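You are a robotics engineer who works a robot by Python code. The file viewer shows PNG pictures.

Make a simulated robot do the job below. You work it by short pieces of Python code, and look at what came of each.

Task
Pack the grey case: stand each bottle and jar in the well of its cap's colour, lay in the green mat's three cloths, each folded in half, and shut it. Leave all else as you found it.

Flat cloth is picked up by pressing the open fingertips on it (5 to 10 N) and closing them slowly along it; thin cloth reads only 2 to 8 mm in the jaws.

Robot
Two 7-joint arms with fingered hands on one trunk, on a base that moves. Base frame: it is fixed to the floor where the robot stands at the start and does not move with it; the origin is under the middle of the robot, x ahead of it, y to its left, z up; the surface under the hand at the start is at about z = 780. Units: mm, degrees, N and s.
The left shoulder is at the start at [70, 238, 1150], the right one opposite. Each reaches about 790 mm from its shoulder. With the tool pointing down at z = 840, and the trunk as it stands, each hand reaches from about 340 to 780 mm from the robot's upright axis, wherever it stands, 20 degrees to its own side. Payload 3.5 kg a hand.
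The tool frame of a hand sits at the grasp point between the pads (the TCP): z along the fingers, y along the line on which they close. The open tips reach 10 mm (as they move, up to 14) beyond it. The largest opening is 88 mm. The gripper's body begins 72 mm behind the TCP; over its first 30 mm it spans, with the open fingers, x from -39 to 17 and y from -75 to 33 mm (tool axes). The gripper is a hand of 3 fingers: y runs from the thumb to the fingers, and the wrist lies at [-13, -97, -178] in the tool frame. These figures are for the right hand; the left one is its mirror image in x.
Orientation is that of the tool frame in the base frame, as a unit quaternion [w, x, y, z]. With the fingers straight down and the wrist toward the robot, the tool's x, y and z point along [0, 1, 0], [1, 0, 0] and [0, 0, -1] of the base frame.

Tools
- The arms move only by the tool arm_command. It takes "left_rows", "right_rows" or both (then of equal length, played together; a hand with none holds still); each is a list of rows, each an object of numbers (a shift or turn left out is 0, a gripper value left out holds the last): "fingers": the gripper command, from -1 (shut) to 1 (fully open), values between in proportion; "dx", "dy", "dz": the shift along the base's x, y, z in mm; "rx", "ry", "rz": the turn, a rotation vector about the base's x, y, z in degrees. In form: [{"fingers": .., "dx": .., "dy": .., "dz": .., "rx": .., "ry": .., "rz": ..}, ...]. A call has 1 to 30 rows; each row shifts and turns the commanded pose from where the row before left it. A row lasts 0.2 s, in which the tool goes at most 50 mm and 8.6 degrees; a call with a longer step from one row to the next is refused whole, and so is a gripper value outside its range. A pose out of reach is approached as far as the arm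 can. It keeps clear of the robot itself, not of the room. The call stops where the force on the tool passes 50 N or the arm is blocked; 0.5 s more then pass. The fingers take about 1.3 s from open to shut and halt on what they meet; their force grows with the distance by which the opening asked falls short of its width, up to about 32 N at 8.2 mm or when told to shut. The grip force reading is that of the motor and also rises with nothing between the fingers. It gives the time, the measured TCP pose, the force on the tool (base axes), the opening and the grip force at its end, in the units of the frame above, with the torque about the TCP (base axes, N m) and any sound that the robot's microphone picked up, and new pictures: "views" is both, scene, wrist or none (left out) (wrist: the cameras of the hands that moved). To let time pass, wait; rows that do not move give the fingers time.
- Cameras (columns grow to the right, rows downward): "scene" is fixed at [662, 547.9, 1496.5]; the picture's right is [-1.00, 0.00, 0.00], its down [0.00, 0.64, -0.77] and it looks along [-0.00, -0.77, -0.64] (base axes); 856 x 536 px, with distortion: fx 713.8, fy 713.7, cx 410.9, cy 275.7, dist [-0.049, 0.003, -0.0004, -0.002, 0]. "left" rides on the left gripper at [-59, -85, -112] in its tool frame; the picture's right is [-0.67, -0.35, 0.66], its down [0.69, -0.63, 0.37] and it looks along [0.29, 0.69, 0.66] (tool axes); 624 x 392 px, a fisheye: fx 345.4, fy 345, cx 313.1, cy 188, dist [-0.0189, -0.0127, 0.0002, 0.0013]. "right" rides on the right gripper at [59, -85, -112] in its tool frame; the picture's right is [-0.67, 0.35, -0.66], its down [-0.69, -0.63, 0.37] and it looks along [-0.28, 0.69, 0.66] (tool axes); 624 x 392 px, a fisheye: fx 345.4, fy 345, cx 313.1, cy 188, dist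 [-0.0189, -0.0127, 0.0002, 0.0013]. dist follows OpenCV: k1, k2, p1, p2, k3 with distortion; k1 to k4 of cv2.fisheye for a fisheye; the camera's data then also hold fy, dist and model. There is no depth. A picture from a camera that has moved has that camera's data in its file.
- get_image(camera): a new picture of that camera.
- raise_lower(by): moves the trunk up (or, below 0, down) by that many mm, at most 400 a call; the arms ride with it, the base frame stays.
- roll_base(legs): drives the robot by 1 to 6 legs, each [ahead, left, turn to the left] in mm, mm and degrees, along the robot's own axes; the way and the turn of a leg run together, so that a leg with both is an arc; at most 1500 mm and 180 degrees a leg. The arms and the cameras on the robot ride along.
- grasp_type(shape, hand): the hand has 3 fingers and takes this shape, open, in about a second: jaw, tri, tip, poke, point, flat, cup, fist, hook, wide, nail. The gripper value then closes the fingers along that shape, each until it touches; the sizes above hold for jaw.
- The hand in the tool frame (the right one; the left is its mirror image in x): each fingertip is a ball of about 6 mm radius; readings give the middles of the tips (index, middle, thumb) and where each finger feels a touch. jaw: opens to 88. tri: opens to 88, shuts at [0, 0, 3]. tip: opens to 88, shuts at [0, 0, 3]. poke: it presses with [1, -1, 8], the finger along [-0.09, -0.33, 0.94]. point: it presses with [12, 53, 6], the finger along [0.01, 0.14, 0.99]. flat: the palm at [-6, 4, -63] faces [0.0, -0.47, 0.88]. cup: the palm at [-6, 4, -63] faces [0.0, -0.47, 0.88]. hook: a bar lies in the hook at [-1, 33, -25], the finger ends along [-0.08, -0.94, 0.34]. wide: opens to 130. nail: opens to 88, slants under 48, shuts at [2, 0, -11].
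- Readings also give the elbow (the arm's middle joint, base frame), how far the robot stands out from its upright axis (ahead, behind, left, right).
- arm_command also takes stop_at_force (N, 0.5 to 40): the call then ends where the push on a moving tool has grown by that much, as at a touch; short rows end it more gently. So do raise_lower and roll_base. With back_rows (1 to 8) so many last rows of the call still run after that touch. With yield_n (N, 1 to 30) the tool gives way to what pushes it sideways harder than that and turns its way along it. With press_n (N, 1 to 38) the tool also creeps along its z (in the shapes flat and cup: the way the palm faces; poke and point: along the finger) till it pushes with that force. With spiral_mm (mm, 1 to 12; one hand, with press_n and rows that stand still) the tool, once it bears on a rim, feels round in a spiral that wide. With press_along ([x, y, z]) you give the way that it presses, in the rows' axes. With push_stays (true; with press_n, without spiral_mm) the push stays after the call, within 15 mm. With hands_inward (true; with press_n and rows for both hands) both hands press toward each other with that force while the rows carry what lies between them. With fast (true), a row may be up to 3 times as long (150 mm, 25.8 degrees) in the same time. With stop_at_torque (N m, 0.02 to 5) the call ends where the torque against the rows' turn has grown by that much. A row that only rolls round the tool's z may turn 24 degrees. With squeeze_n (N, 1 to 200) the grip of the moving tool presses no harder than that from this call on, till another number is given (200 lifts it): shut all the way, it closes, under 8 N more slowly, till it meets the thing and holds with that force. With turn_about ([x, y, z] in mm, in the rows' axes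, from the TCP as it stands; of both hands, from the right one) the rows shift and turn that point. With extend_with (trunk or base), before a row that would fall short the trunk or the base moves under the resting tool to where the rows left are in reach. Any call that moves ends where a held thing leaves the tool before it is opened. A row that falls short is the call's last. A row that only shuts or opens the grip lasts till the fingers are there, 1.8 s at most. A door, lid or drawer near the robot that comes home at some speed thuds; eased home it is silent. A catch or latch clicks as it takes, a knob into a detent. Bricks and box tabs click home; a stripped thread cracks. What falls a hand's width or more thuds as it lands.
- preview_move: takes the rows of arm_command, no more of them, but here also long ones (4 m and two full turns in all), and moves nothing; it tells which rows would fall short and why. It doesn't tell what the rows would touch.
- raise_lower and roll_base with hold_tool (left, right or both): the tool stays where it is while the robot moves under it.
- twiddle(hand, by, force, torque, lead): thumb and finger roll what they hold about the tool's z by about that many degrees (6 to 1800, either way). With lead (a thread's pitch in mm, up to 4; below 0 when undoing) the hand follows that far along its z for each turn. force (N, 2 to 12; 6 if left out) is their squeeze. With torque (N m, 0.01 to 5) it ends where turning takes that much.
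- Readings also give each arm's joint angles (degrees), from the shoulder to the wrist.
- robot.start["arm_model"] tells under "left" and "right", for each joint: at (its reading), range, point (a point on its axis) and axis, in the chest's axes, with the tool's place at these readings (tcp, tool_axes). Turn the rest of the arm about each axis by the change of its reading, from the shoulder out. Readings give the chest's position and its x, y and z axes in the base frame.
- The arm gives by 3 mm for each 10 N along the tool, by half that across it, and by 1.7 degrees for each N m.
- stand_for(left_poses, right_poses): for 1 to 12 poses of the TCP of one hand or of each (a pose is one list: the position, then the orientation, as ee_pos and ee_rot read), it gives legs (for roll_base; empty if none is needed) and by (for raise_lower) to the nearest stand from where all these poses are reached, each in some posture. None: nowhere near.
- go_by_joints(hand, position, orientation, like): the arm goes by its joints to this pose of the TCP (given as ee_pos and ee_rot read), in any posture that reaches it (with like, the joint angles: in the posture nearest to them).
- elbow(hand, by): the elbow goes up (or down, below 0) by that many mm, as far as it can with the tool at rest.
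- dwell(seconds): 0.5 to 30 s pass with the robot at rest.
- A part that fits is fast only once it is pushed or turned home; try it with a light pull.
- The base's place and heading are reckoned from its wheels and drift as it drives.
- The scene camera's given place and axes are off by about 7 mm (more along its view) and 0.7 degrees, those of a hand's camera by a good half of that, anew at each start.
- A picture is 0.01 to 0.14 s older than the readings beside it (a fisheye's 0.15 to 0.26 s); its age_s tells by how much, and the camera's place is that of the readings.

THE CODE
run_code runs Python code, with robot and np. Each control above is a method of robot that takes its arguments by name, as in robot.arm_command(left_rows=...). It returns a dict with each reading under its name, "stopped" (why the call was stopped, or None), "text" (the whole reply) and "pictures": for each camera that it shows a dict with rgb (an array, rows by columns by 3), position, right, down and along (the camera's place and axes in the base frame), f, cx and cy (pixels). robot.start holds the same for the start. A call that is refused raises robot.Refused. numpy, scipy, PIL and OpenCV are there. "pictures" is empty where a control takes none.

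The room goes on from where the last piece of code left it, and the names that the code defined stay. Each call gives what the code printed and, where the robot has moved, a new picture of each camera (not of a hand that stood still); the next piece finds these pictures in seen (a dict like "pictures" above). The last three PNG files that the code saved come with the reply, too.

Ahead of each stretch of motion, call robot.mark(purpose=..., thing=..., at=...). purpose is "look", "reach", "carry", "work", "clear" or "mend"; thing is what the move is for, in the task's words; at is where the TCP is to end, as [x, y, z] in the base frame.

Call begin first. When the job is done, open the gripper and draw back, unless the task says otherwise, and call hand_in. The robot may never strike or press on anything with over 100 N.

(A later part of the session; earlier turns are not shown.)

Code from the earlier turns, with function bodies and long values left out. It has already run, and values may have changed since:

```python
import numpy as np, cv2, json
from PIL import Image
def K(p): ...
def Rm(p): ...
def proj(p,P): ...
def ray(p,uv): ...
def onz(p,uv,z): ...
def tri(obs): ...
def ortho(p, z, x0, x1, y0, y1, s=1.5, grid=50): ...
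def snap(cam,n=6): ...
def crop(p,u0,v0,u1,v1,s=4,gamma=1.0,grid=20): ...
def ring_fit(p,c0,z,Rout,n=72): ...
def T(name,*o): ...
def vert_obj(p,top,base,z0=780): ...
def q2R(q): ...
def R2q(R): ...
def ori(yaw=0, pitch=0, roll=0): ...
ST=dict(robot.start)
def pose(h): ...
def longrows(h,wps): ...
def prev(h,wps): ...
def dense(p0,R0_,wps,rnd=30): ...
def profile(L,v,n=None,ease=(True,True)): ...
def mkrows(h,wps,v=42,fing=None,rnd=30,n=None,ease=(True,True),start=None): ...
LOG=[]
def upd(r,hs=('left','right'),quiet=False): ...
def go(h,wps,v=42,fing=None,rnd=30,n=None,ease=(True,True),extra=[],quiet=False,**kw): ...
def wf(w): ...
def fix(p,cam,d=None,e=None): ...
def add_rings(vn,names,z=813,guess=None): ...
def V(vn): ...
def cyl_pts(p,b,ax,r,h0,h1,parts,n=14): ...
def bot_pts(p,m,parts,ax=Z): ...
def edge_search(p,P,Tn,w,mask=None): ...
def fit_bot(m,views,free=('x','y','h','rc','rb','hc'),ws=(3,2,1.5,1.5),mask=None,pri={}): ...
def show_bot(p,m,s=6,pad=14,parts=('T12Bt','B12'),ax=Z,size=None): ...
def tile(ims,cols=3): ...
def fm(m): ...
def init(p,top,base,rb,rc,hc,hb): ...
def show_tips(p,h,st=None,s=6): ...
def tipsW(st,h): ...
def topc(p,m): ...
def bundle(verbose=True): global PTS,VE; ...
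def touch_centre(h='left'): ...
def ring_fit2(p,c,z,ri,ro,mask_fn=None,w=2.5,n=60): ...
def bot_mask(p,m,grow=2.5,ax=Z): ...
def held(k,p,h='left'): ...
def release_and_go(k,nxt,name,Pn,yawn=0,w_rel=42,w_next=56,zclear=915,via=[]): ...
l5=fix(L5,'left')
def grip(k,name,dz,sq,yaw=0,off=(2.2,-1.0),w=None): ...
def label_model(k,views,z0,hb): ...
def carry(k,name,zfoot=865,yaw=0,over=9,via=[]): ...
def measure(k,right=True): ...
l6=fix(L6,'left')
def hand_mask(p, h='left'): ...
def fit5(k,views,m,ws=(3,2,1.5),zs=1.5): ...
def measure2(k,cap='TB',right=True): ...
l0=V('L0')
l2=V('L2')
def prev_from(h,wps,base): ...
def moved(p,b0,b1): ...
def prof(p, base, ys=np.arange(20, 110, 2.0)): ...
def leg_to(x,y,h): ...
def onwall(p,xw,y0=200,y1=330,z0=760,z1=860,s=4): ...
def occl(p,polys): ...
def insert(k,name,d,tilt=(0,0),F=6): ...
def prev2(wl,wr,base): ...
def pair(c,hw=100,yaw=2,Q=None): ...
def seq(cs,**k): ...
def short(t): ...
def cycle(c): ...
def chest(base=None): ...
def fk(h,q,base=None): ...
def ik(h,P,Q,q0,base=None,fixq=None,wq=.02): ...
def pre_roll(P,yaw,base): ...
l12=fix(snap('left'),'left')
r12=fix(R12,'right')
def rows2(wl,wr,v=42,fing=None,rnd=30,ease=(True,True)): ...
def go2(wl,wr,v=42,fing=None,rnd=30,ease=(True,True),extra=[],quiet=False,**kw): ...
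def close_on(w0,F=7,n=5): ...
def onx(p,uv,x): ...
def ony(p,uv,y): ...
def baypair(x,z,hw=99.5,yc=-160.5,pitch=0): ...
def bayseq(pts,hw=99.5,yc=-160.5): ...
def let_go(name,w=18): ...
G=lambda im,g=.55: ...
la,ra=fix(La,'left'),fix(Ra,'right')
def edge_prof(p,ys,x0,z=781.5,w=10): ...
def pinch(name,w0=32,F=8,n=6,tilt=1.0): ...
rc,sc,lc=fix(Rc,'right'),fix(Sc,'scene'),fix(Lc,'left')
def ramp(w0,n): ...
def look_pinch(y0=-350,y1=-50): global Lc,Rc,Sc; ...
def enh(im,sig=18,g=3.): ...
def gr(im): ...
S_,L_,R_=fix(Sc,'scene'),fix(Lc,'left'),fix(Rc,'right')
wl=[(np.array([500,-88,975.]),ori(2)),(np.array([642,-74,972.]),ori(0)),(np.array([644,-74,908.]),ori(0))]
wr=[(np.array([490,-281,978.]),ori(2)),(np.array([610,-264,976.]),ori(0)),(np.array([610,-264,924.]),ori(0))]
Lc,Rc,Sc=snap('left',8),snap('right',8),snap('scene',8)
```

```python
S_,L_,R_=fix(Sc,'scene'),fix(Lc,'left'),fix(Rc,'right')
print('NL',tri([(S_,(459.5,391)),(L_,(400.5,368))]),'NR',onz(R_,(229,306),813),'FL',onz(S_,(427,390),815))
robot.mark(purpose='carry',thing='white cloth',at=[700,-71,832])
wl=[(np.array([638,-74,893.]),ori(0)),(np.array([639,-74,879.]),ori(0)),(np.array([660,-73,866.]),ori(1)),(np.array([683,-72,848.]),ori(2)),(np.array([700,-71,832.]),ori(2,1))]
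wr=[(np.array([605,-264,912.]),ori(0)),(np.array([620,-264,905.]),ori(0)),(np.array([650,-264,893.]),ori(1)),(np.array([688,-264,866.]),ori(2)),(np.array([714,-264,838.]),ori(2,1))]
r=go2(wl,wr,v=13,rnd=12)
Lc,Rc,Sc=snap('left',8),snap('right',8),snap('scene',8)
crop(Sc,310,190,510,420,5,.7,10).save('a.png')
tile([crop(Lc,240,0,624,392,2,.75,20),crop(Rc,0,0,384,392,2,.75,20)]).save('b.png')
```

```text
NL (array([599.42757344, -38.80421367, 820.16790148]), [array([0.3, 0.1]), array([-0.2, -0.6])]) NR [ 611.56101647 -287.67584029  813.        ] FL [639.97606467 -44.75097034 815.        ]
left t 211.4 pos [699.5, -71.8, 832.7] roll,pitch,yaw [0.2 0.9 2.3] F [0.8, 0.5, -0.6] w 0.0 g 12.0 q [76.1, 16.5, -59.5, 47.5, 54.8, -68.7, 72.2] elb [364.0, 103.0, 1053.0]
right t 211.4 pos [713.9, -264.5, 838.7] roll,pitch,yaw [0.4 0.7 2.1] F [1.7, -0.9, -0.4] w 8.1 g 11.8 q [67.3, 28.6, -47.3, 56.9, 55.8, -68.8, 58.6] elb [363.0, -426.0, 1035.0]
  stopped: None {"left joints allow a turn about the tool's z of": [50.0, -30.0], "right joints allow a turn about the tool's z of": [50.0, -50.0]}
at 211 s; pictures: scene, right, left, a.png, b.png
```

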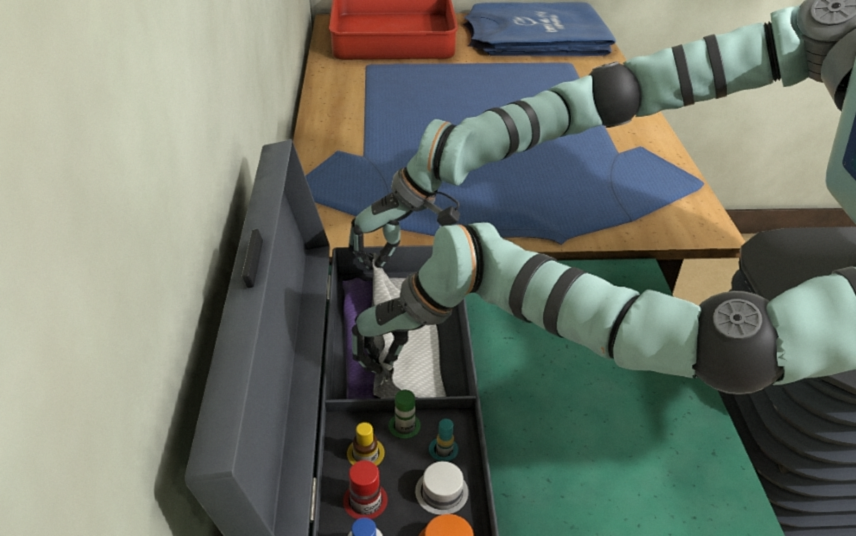

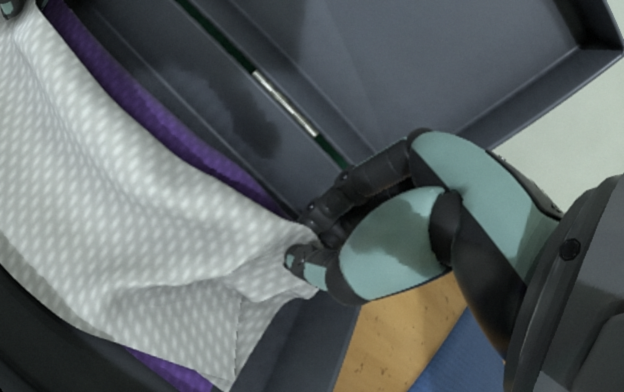

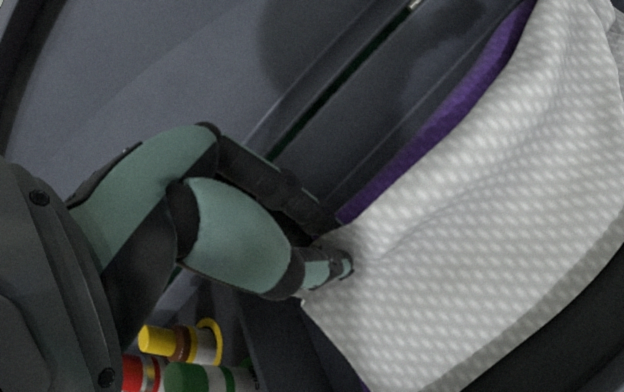

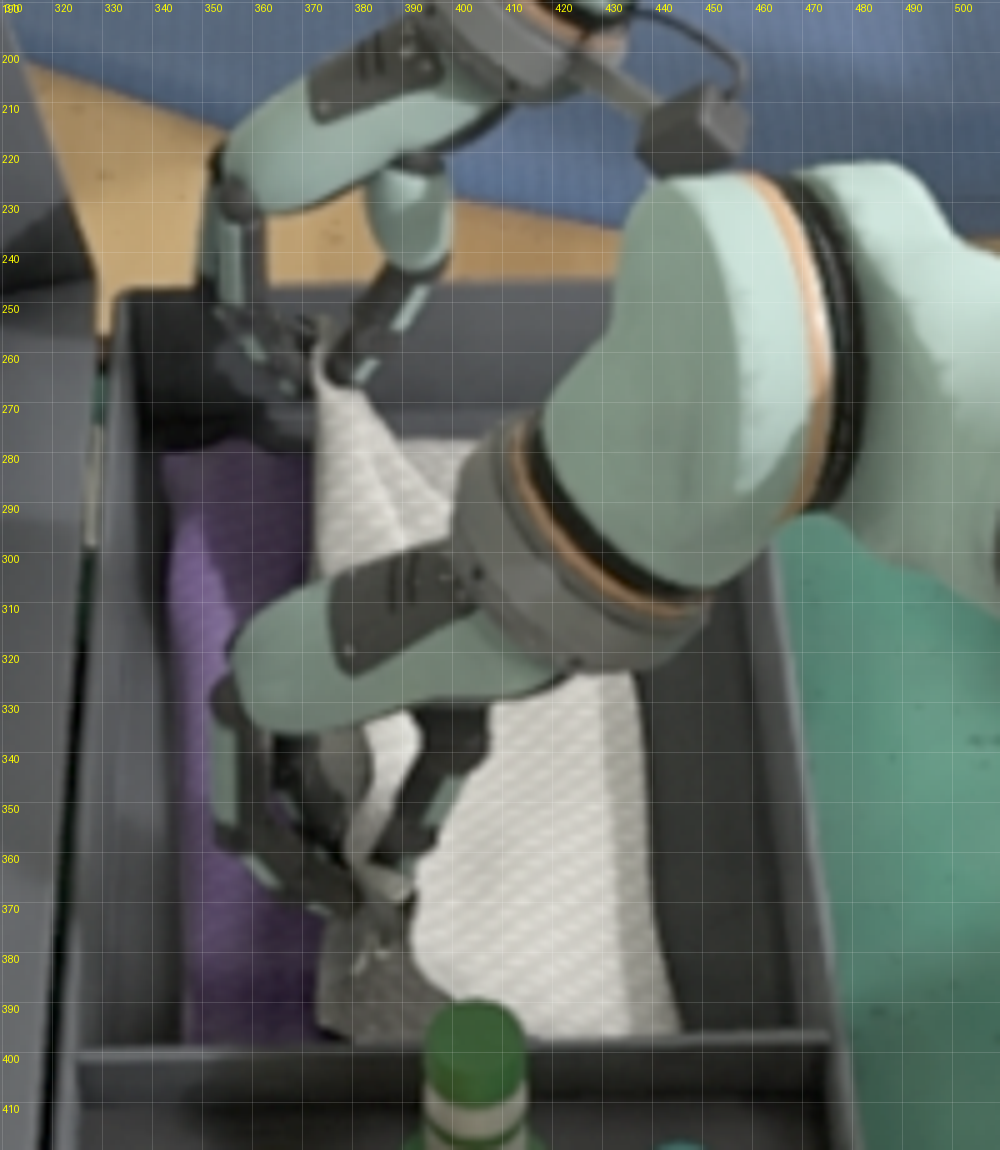

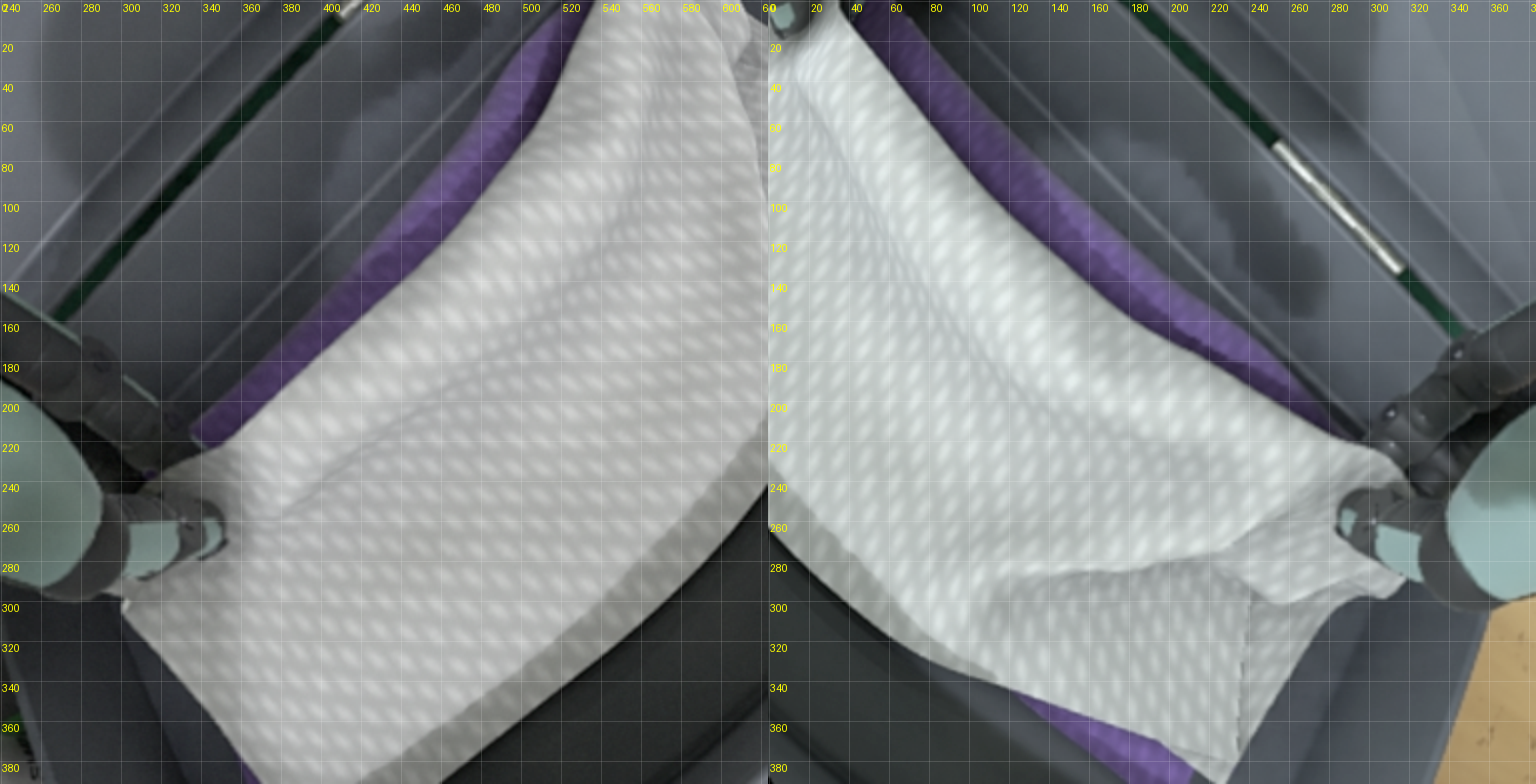

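```python
S_,L_,R_=fix(Sc,'scene'),fix(Lc,'left'),fix(Rc,'right')
tile([ortho(p,791,575,785,-320,-5,2.4,25) for p in (S_,L_,R_)],2).save('a.png')
```

```text
at 211 s; pictures: a.png
```

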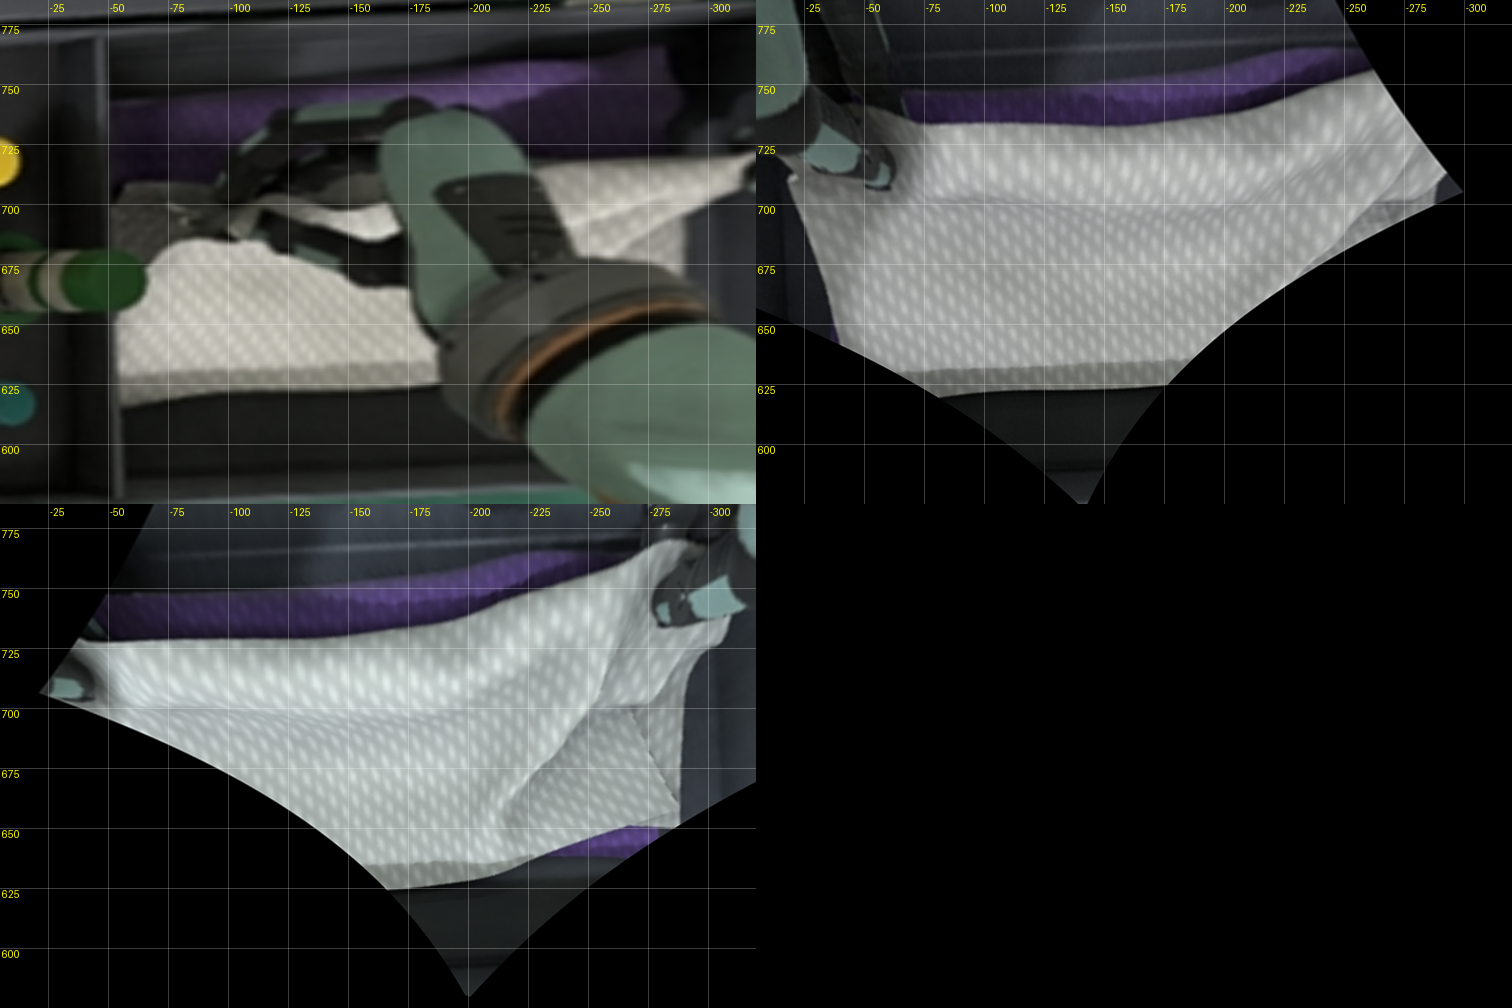

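```python
robot.mark(purpose='carry',thing='white cloth',at=[715,-70,824])
r=go2([(np.array([715,-70,824.]),ori(2,2))],[(np.array([731,-266,825.]),ori(2,3))],v=7)
robot.mark(purpose='clear',thing='white cloth',at=[690,-70,905])
rows=[dict(fingers=wf(18))]; upd(robot.arm_command(left_rows=rows,right_rows=rows),quiet=True)
r=go2([(np.array([719,-70,856.]),ori(2,2)),(np.array([690,-70,905.]),ori(2,0))],[(np.array([733,-266,856.]),ori(2,3)),(np.array([700,-266,905.]),ori(2,0))],v=22,rnd=20,fing=[wf(18),wf(48)])
Lc,Rc,Sc=snap('left',8),snap('right',8),snap('scene',8)
S_,L_,R_=fix(Sc,'scene'),fix(Lc,'left'),fix(Rc,'right')
crop(Sc,310,190,510,420,5,.7,10).save('b.png')
tile([ortho(p,793,575,785,-320,-5,2.4,25) for p in (S_,L_,R_)],2).save('a.png')
```

```text
left t 212.9 pos [715.5, -69.8, 823.8] roll,pitch,yaw [0.4 2.2 1.9] F [-0.7, 1.0, 0.0] w 0.0 g 11.9 q [77.5, 13.1, -59.9, 38.1, 53.4, -61.5, 66.8] elb [364.0, 83.0, 1056.0]
right t 212.9 pos [731.5, -265.2, 824.7] roll,pitch,yaw [0.1 3.1 1.8] F [0.8, -0.2, 0.4] w 8.1 g 12.1 q [68.5, 25.6, -48.3, 49.0, 51.9, -61.1, 55.2] elb [366.0, -409.0, 1034.0]
  stopped: None {"left joints allow a turn about the tool's z of": [30.0, -20.0], "right joints allow a turn about the tool's z of": [40.0, -40.0]}
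left t 215.5 pos [689.1, -69.8, 904.7] roll,pitch,yaw [-0.4  0.1  1.9] F [-0.5, -0.2, 0.0] w 47.0 g 0.0 q [78.9, 23.0, -55.9, 60.4, 63.0, -82.3, 77.0] elb [372.0, 131.0, 1078.0]
right t 215.5 pos [699.7, -265.9, 905.0] roll,pitch,yaw [-0.2 -0.   2.3] F [1.4, -0.9, -0.8] w 48.8 g 0.1 q [69.1, 33.2, -43.4, 68.2, 62.6, -83.4, 64.3] elb [366.0, -446.0, 1053.0]
  stopped: None {"left joints allow a turn about the tool's z of": [60.0, -40.0], "right joints allow a turn about the tool's z of": [60.0, -60.0]}
at 216 s; pictures: scene, right, left, b.png, a.png
```

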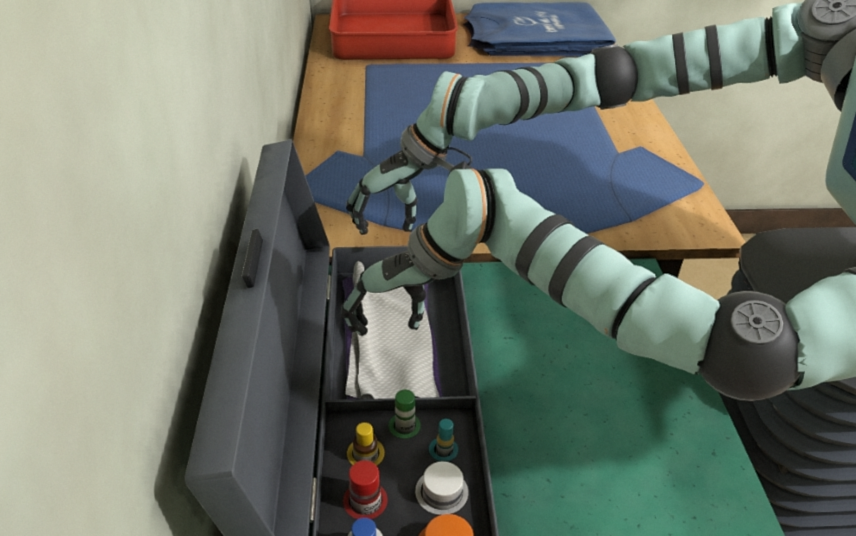

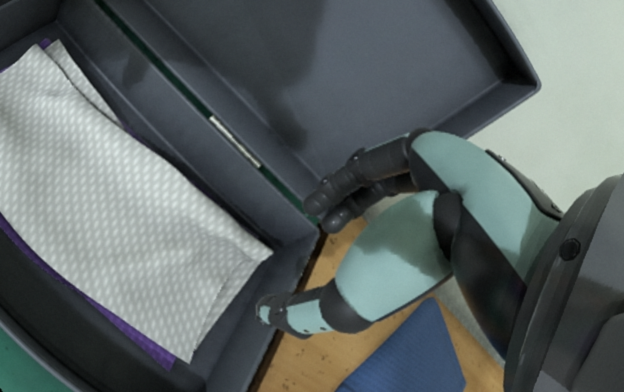

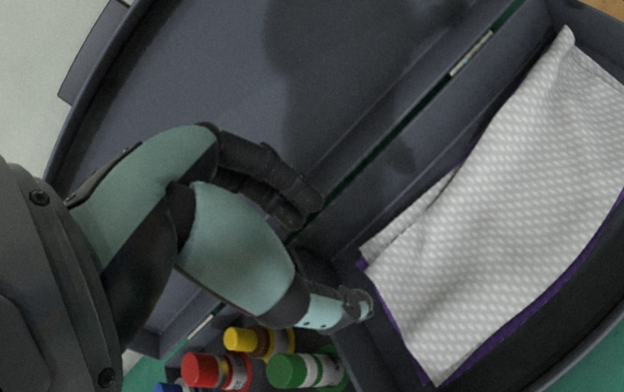

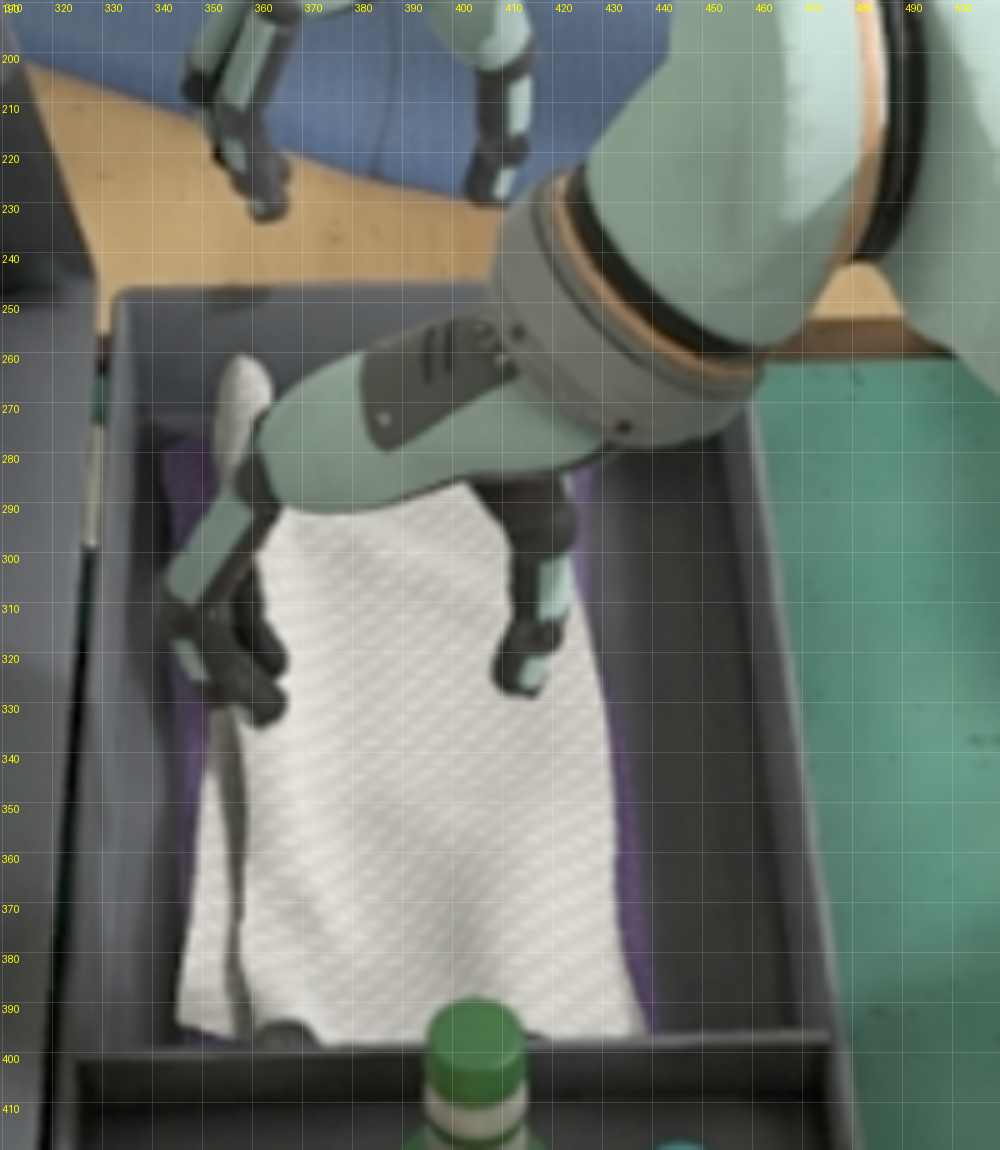

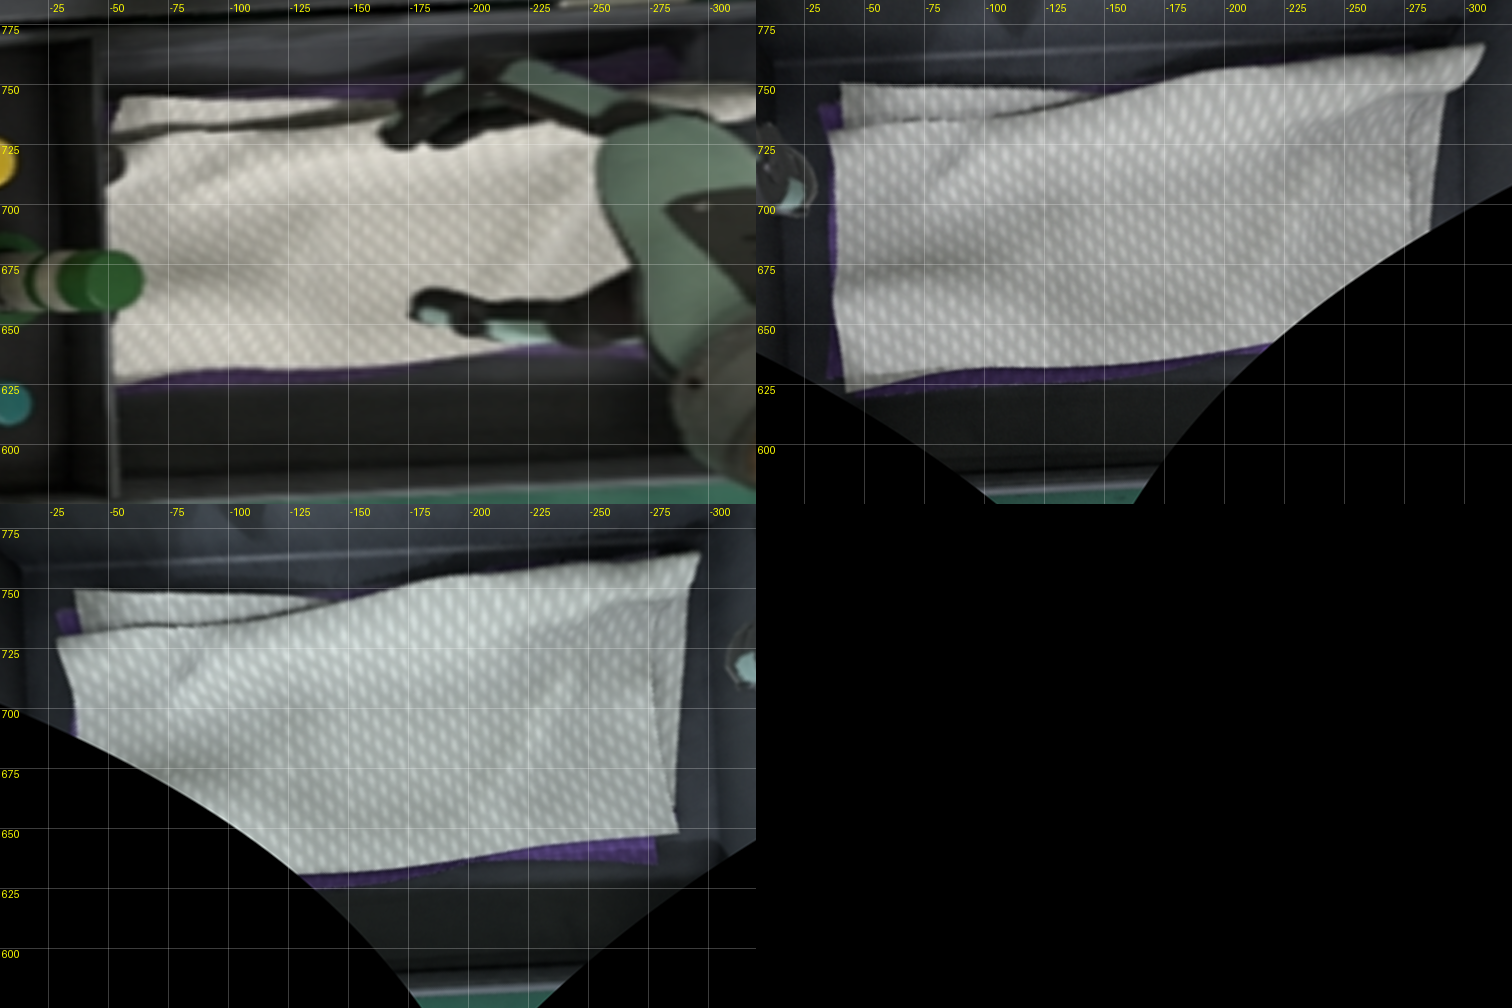

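```python
tile([crop(Lc,500,0,624,120,6,.9,10),crop(Rc,180,190,304,310,6,.9,10),crop(Lc,330,160,454,280,6,.9,10),crop(Rc,10,20,134,140,6,.9,10)],2).save('a.png')
print(tri([(S_,(358,261)),(L_,(566,26)),(R_,(272,250))]))
print('top fold left end',tri([(L_,(365,271)),(R_,(34,44))]),'bottom',tri([(L_,(359,249)),(R_,(56,40))]))
```

```text
(array([ 739.62117923, -280.39240003,  829.51926436]), [array([0.1, 0.7]), array([-0.1, -2.2]), array([-0.9,  0.1])])
top fold left end (array([716.93310943, -45.08962314, 813.94559871]), [array([0.4, 0.4]), array([ 0.4, -0.4])]) bottom (array([739.64611785, -45.93042548, 805.90680316]), [array([0.6, 0.6]), array([ 0.5, -0.6])])
at 216 s; pictures: a.png
```

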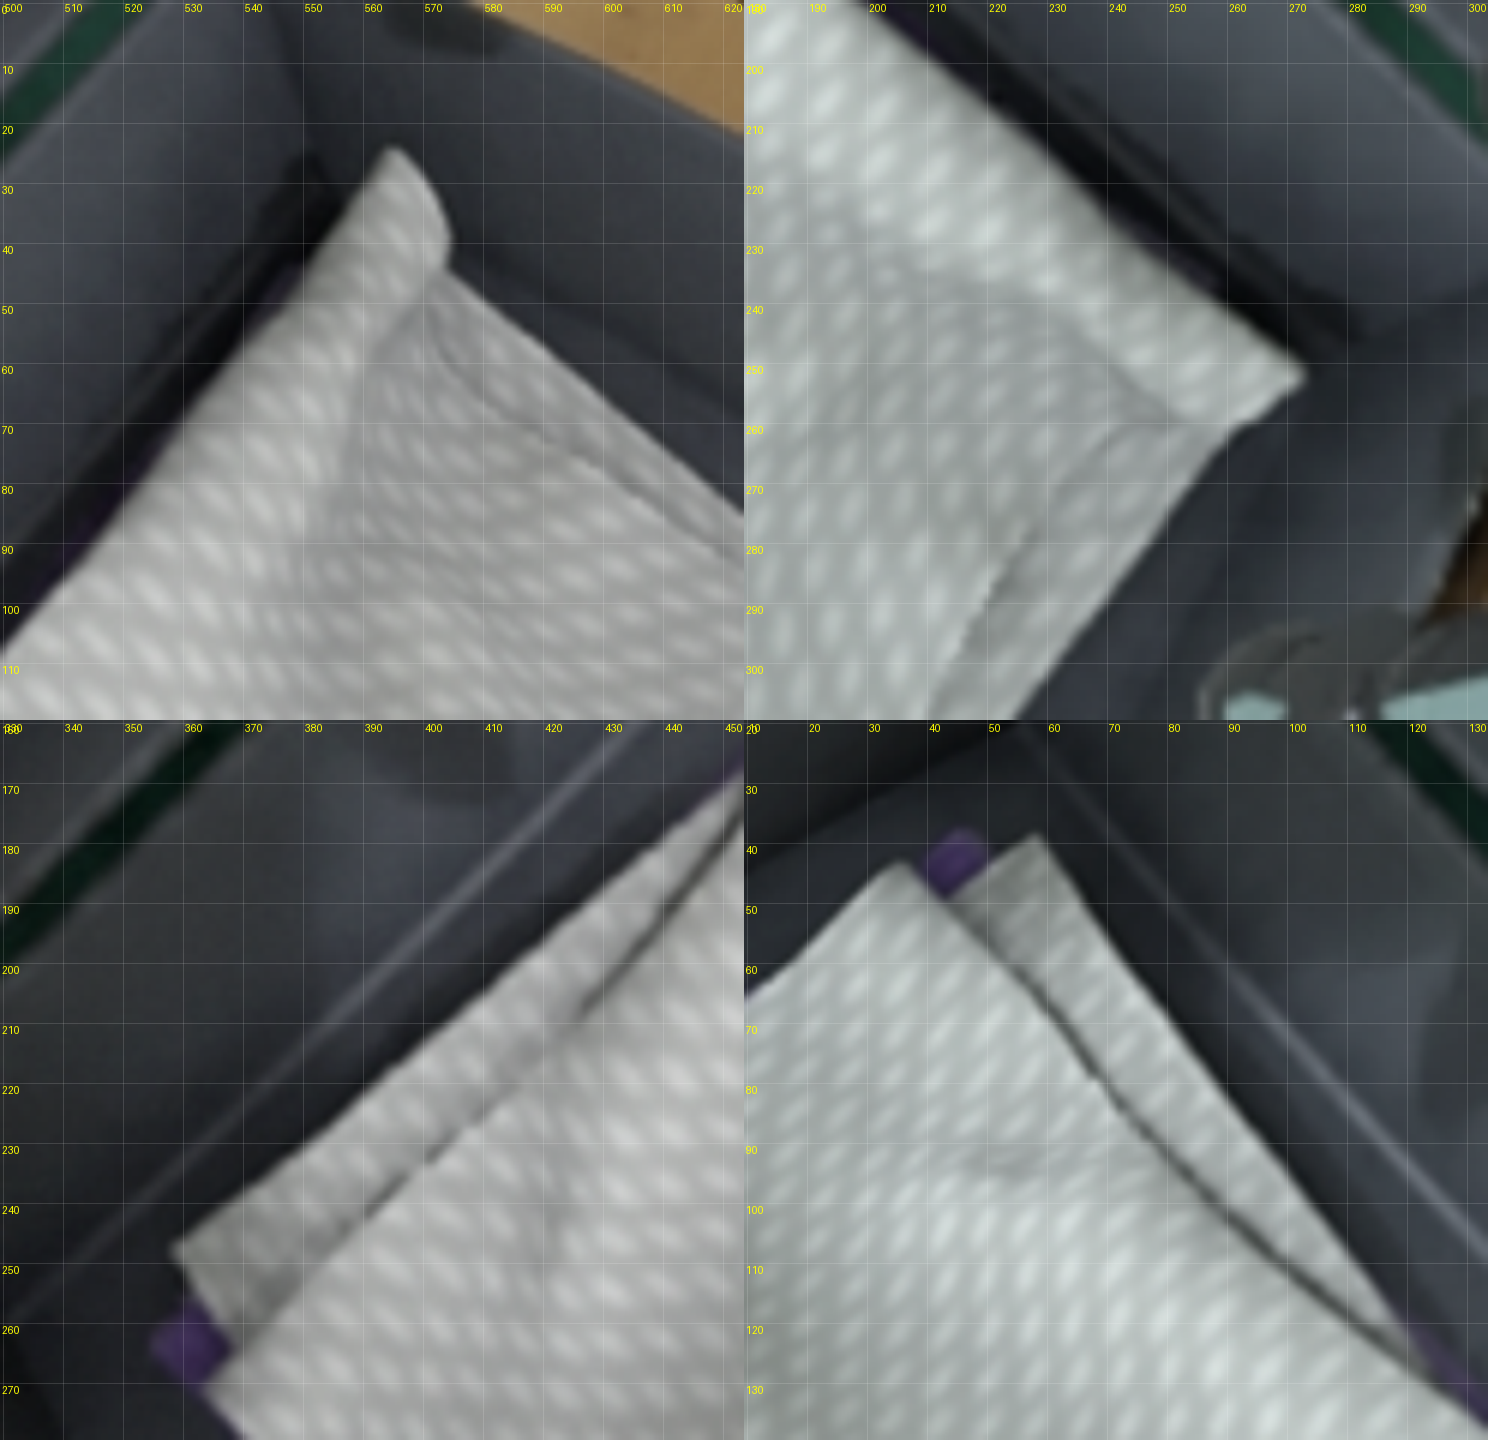

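```python
bs=[]
for L in LOG:
    b=L.get('robot x, y, heading')
    if b and (not bs or np.abs(np.array(b)-bs[-1][1]).max()>5): bs.append((L['t'],b))
print(bs)
pics=[(k,v) for k,v in globals().items() if isinstance(v,dict) and 'rgb' in v]
for k,v in pics: print(k,v['rgb'].shape,np.round(v['position']))
print(robot.start['pictures'].keys())
tile([Image.fromarray(robot.start['pictures'][c]['rgb']) for c in robot.start['pictures']],2).save('a.png')
```

```text
[(2.5, [0.3, -0.3, 0.1]), (58.9, [45.8, 40.5, -0.3]), (62.1, [17.9, 79.4, -17.3]), (107.7, [13.6, -131.5, 1.5])]
p (392, 624, 3) [ 338. -235. 1057.]
S0 (536, 856, 3) [ 662.  548. 1496.]
L0 (392, 624, 3) [ 438.  141. 1156.]
R0 (392, 624, 3) [ 415. -127. 1168.]
L1 (392, 624, 3) [ 473.  285. 1114.]
l0 (392, 624, 3) [ 437.  141. 1157.]
l1 (392, 624, 3) [ 472.  286. 1115.]
L2 (392, 624, 3) [ 532.  404. 1005.]
l2 (392, 624, 3) [ 531.  405. 1006.]
L3 (392, 624, 3) [530. 400. 964.]
l3 (392, 624, 3) [528. 401. 965.]
L4 (392, 624, 3) [ 621.  116. 1010.]
R4 (392, 624, 3) [ 415. -127. 1168.]
l4 (392, 624, 3) [ 619.  117. 1011.]
L5 (392, 624, 3) [ 454.  196. 1003.]
l5 (392, 624, 3) [ 452.  197. 1004.]
l (392, 624, 3) [722. 224. 966.]
L6 (392, 624, 3) [ 449.  401. 1005.]
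l6 (392, 624, 3) [ 448.  402. 1006.]
L7 (392, 624, 3) [532. 290. 983.]
l7 (392, 624, 3) [530. 290. 984.]
s0 (536, 856, 3) [ 661.  544. 1499.]
S1 (536, 856, 3) [ 662.  548. 1496.]
s1 (536, 856, 3) [ 661.  544. 1499.]
Sa (536, 856, 3) [ 662.  548. 1496.]
Sb (536, 856, 3) [ 662.  548. 1496.]
sa (536, 856, 3) [ 661.  544. 1499.]
sb (536, 856, 3) [ 612.  507. 1499.]
l8 (392, 624, 3) [ 580.  170. 1029.]
r8 (392, 624, 3) [ 459.  -89. 1170.]
sb0 (536, 856, 3) [ 661.  544. 1499.]
L9 (392, 624, 3) [673. 384. 983.]
l9 (392, 624, 3) [671. 384. 984.]
L10 (392, 624, 3) [713. 296. 994.]
l10 (392, 624, 3) [711. 297. 995.]
rr (392, 624, 3) [ 459.  -89. 1171.]
ss (536, 856, 3) [ 661.  544. 1499.]
L11 (392, 624, 3) [ 721.  222. 1002.]
l11 (392, 624, 3) [ 719.  223. 1003.]
S2 (536, 856, 3) [ 662.  548. 1496.]
l12 (392, 624, 3) [ 327.  127. 1028.]
R12 (392, 624, 3) [ 489. -152. 1168.]
r12 (392, 624, 3) [ 487. -151. 1170.]
La (392, 624, 3) [ 528. -132. 1005.]
Ra (392, 624, 3) [ 533. -213. 1005.]
Sa2 (536, 856, 3) [ 662.  548. 1496.]
la (392, 624, 3) [ 526. -131. 1006.]
ra (392, 624, 3) [ 531. -211. 1008.]
sa2 (536, 856, 3) [ 661.  544. 1499.]
Lb (392, 624, 3) [ 315. -164.  909.]
Rb (392, 624, 3) [ 323. -245.  906.]
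Sb2 (536, 856, 3) [ 662.  548. 1496.]
Lc (392, 624, 3) [ 606. -131. 1017.]
Rc (392, 624, 3) [ 612. -210. 1017.]
Sc (536, 856, 3) [ 662.  548. 1496.]
rc (392, 624, 3) [ 443. -236.  907.]
sc (536, 856, 3) [ 661.  544. 1499.]
lc (392, 624, 3) [ 316. -157.  925.]
S_ (536, 856, 3) [ 661.  544. 1499.]
L_ (392, 624, 3) [ 604. -131. 1018.]
R_ (392, 624, 3) [ 611. -208. 1020.]
dict_keys(['scene', 'right', 'left'])
at 216 s; pictures: a.png
```

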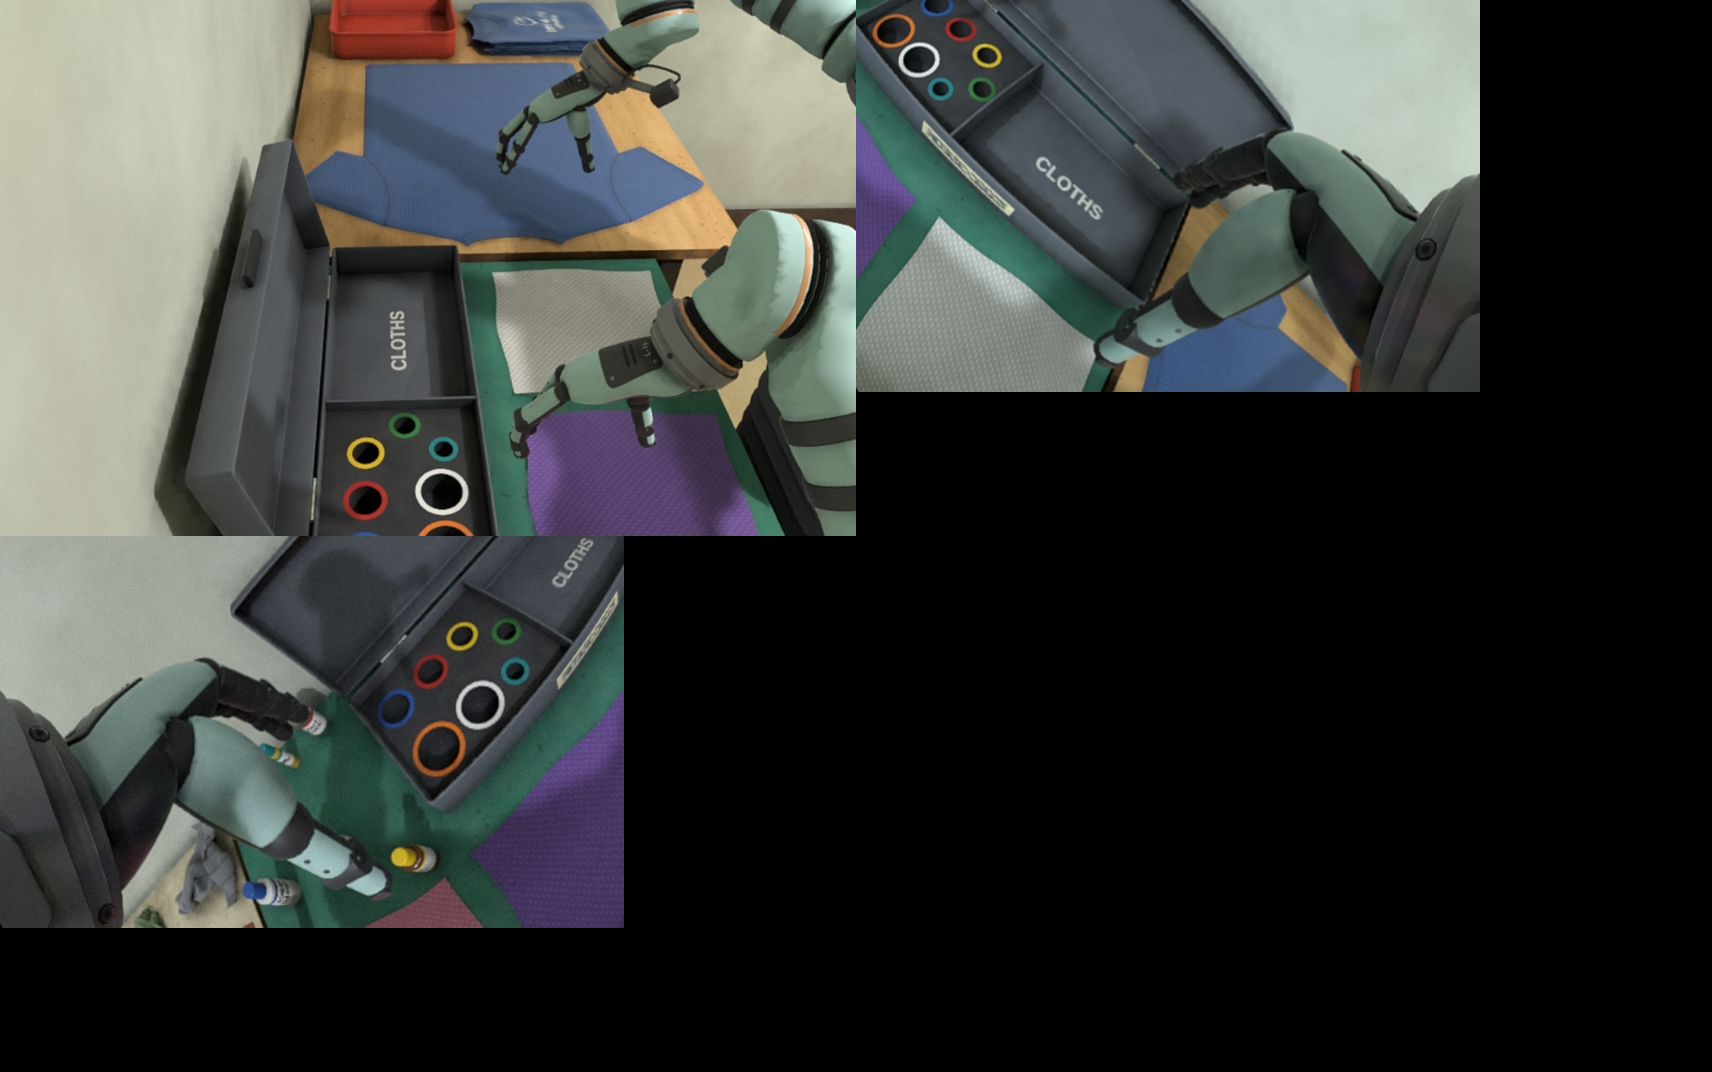

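```python
ims=[ortho(p,781,100,700,150,750,0.85,50) for p in (l0,l2,l5,l6,l12,la,lc,r12)]
tile(ims,3).save('a.png')
for by in (200,250,300,350):
    wl,wr=seq([(381,371,900),(381,371,792),(381,371,945),(430,371,975)],hw=98,yaw=2)
    print(by,prev2(wl,wr,(0,by,2)))
```

```text
200 left hand would fall short: row 3 (row 3: joint 4 at its end (1 is at the shoulder); short by 19.0 mm and 0.0 degrees; another posture of the arm reaches the last pose)
250 left hand would fall short: row 3 (row 3: joint 4 at its end (1 is at the shoulder); short by 35.0 mm and 0.0 degrees; another posture of the arm reaches the last pose)
300 left hand would fall short: row 3 (row 3: joint 4, 6 at its end (1 is at the shoulder); short by 17.0 mm and 0.0 degrees; another posture of the arm reaches the last pose)
350 every row is in reach
at 216 s; pictures: scene, a.png
```

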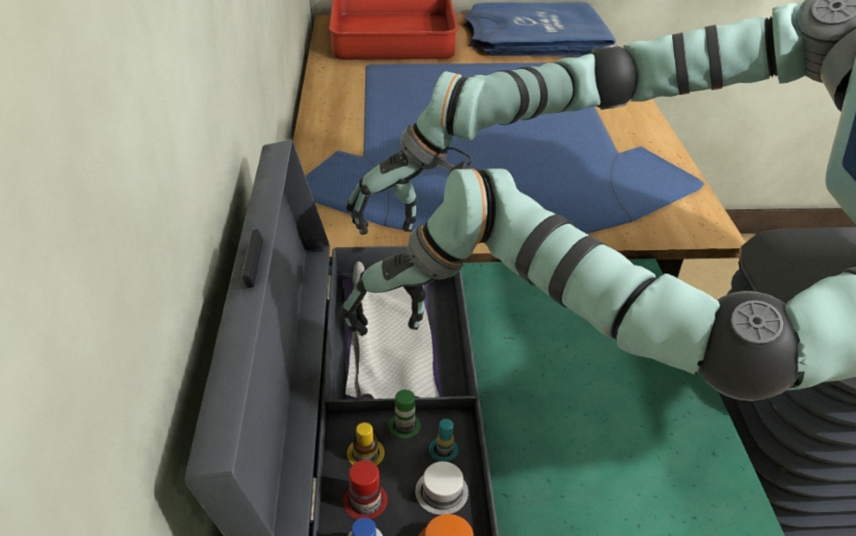

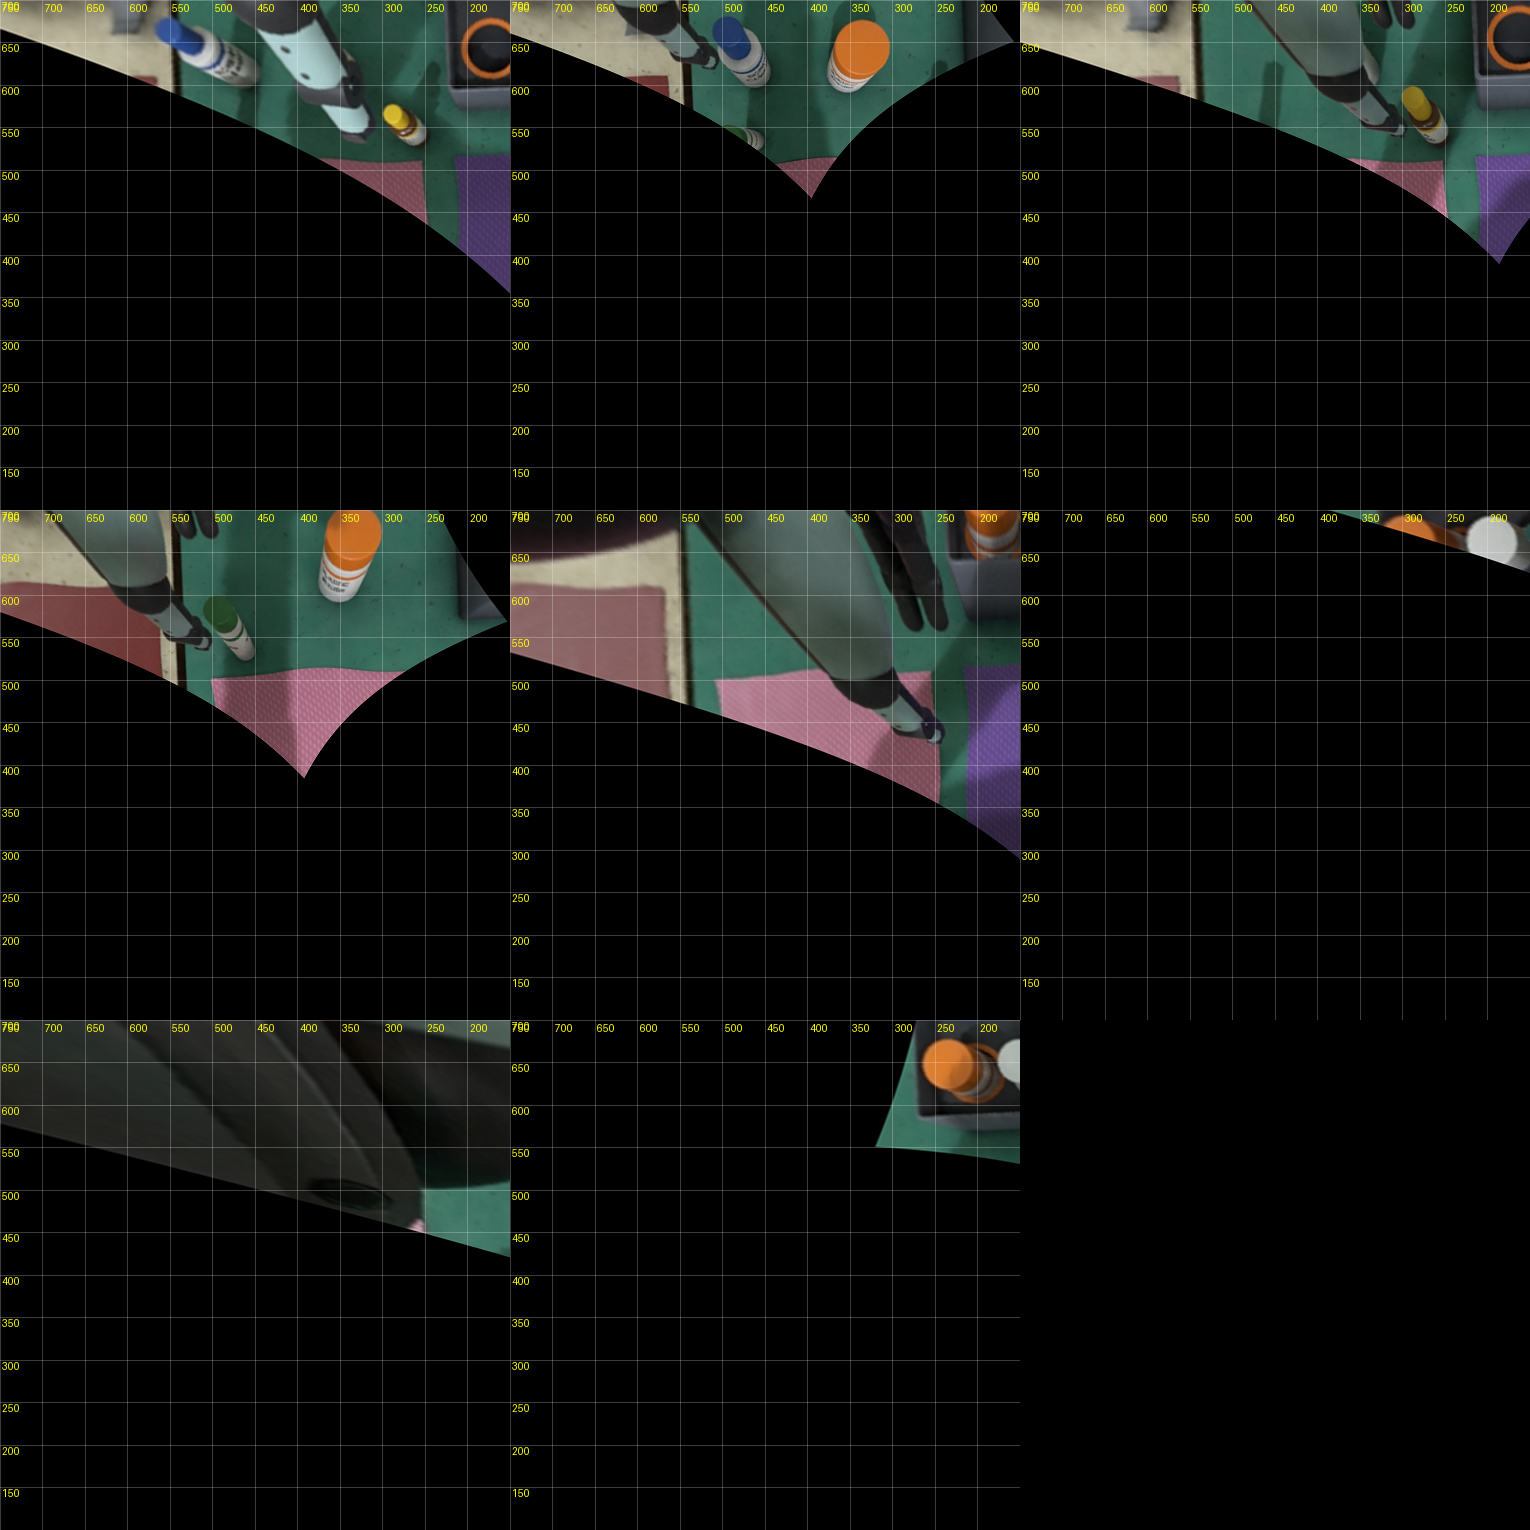

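```python
for b in ((-10,170,2),(-20,200,2),(-25,250,2),(-25,300,2)):
    wl,wr=seq([(390,371,900),(381,371,792),(385,371,880),(415,371,945),(440,371,975)],hw=98,yaw=2)
    print(b,prev2(wl,wr,b))
wl=[(np.array([600,-20,925.]),ori(2)),(np.array([415,165,905.]),ori(2))]
wr=[(np.array([706,-268,850.]),ori(2,15)),(np.array([712,-268,815.]),ori(2,20)),(np.array([742,-268,810.]),ori(2,20))]
print(prev2(wl+[wl[-1]],wr,ST['robot x, y, heading']))
```

```text
(-10, 170, 2) every row is in reach
(-20, 200, 2) every row is in reach
(-25, 250, 2) every row is in reach
(-25, 300, 2) every row is in reach
every row is in reach
at 216 s; pictures: scene
```

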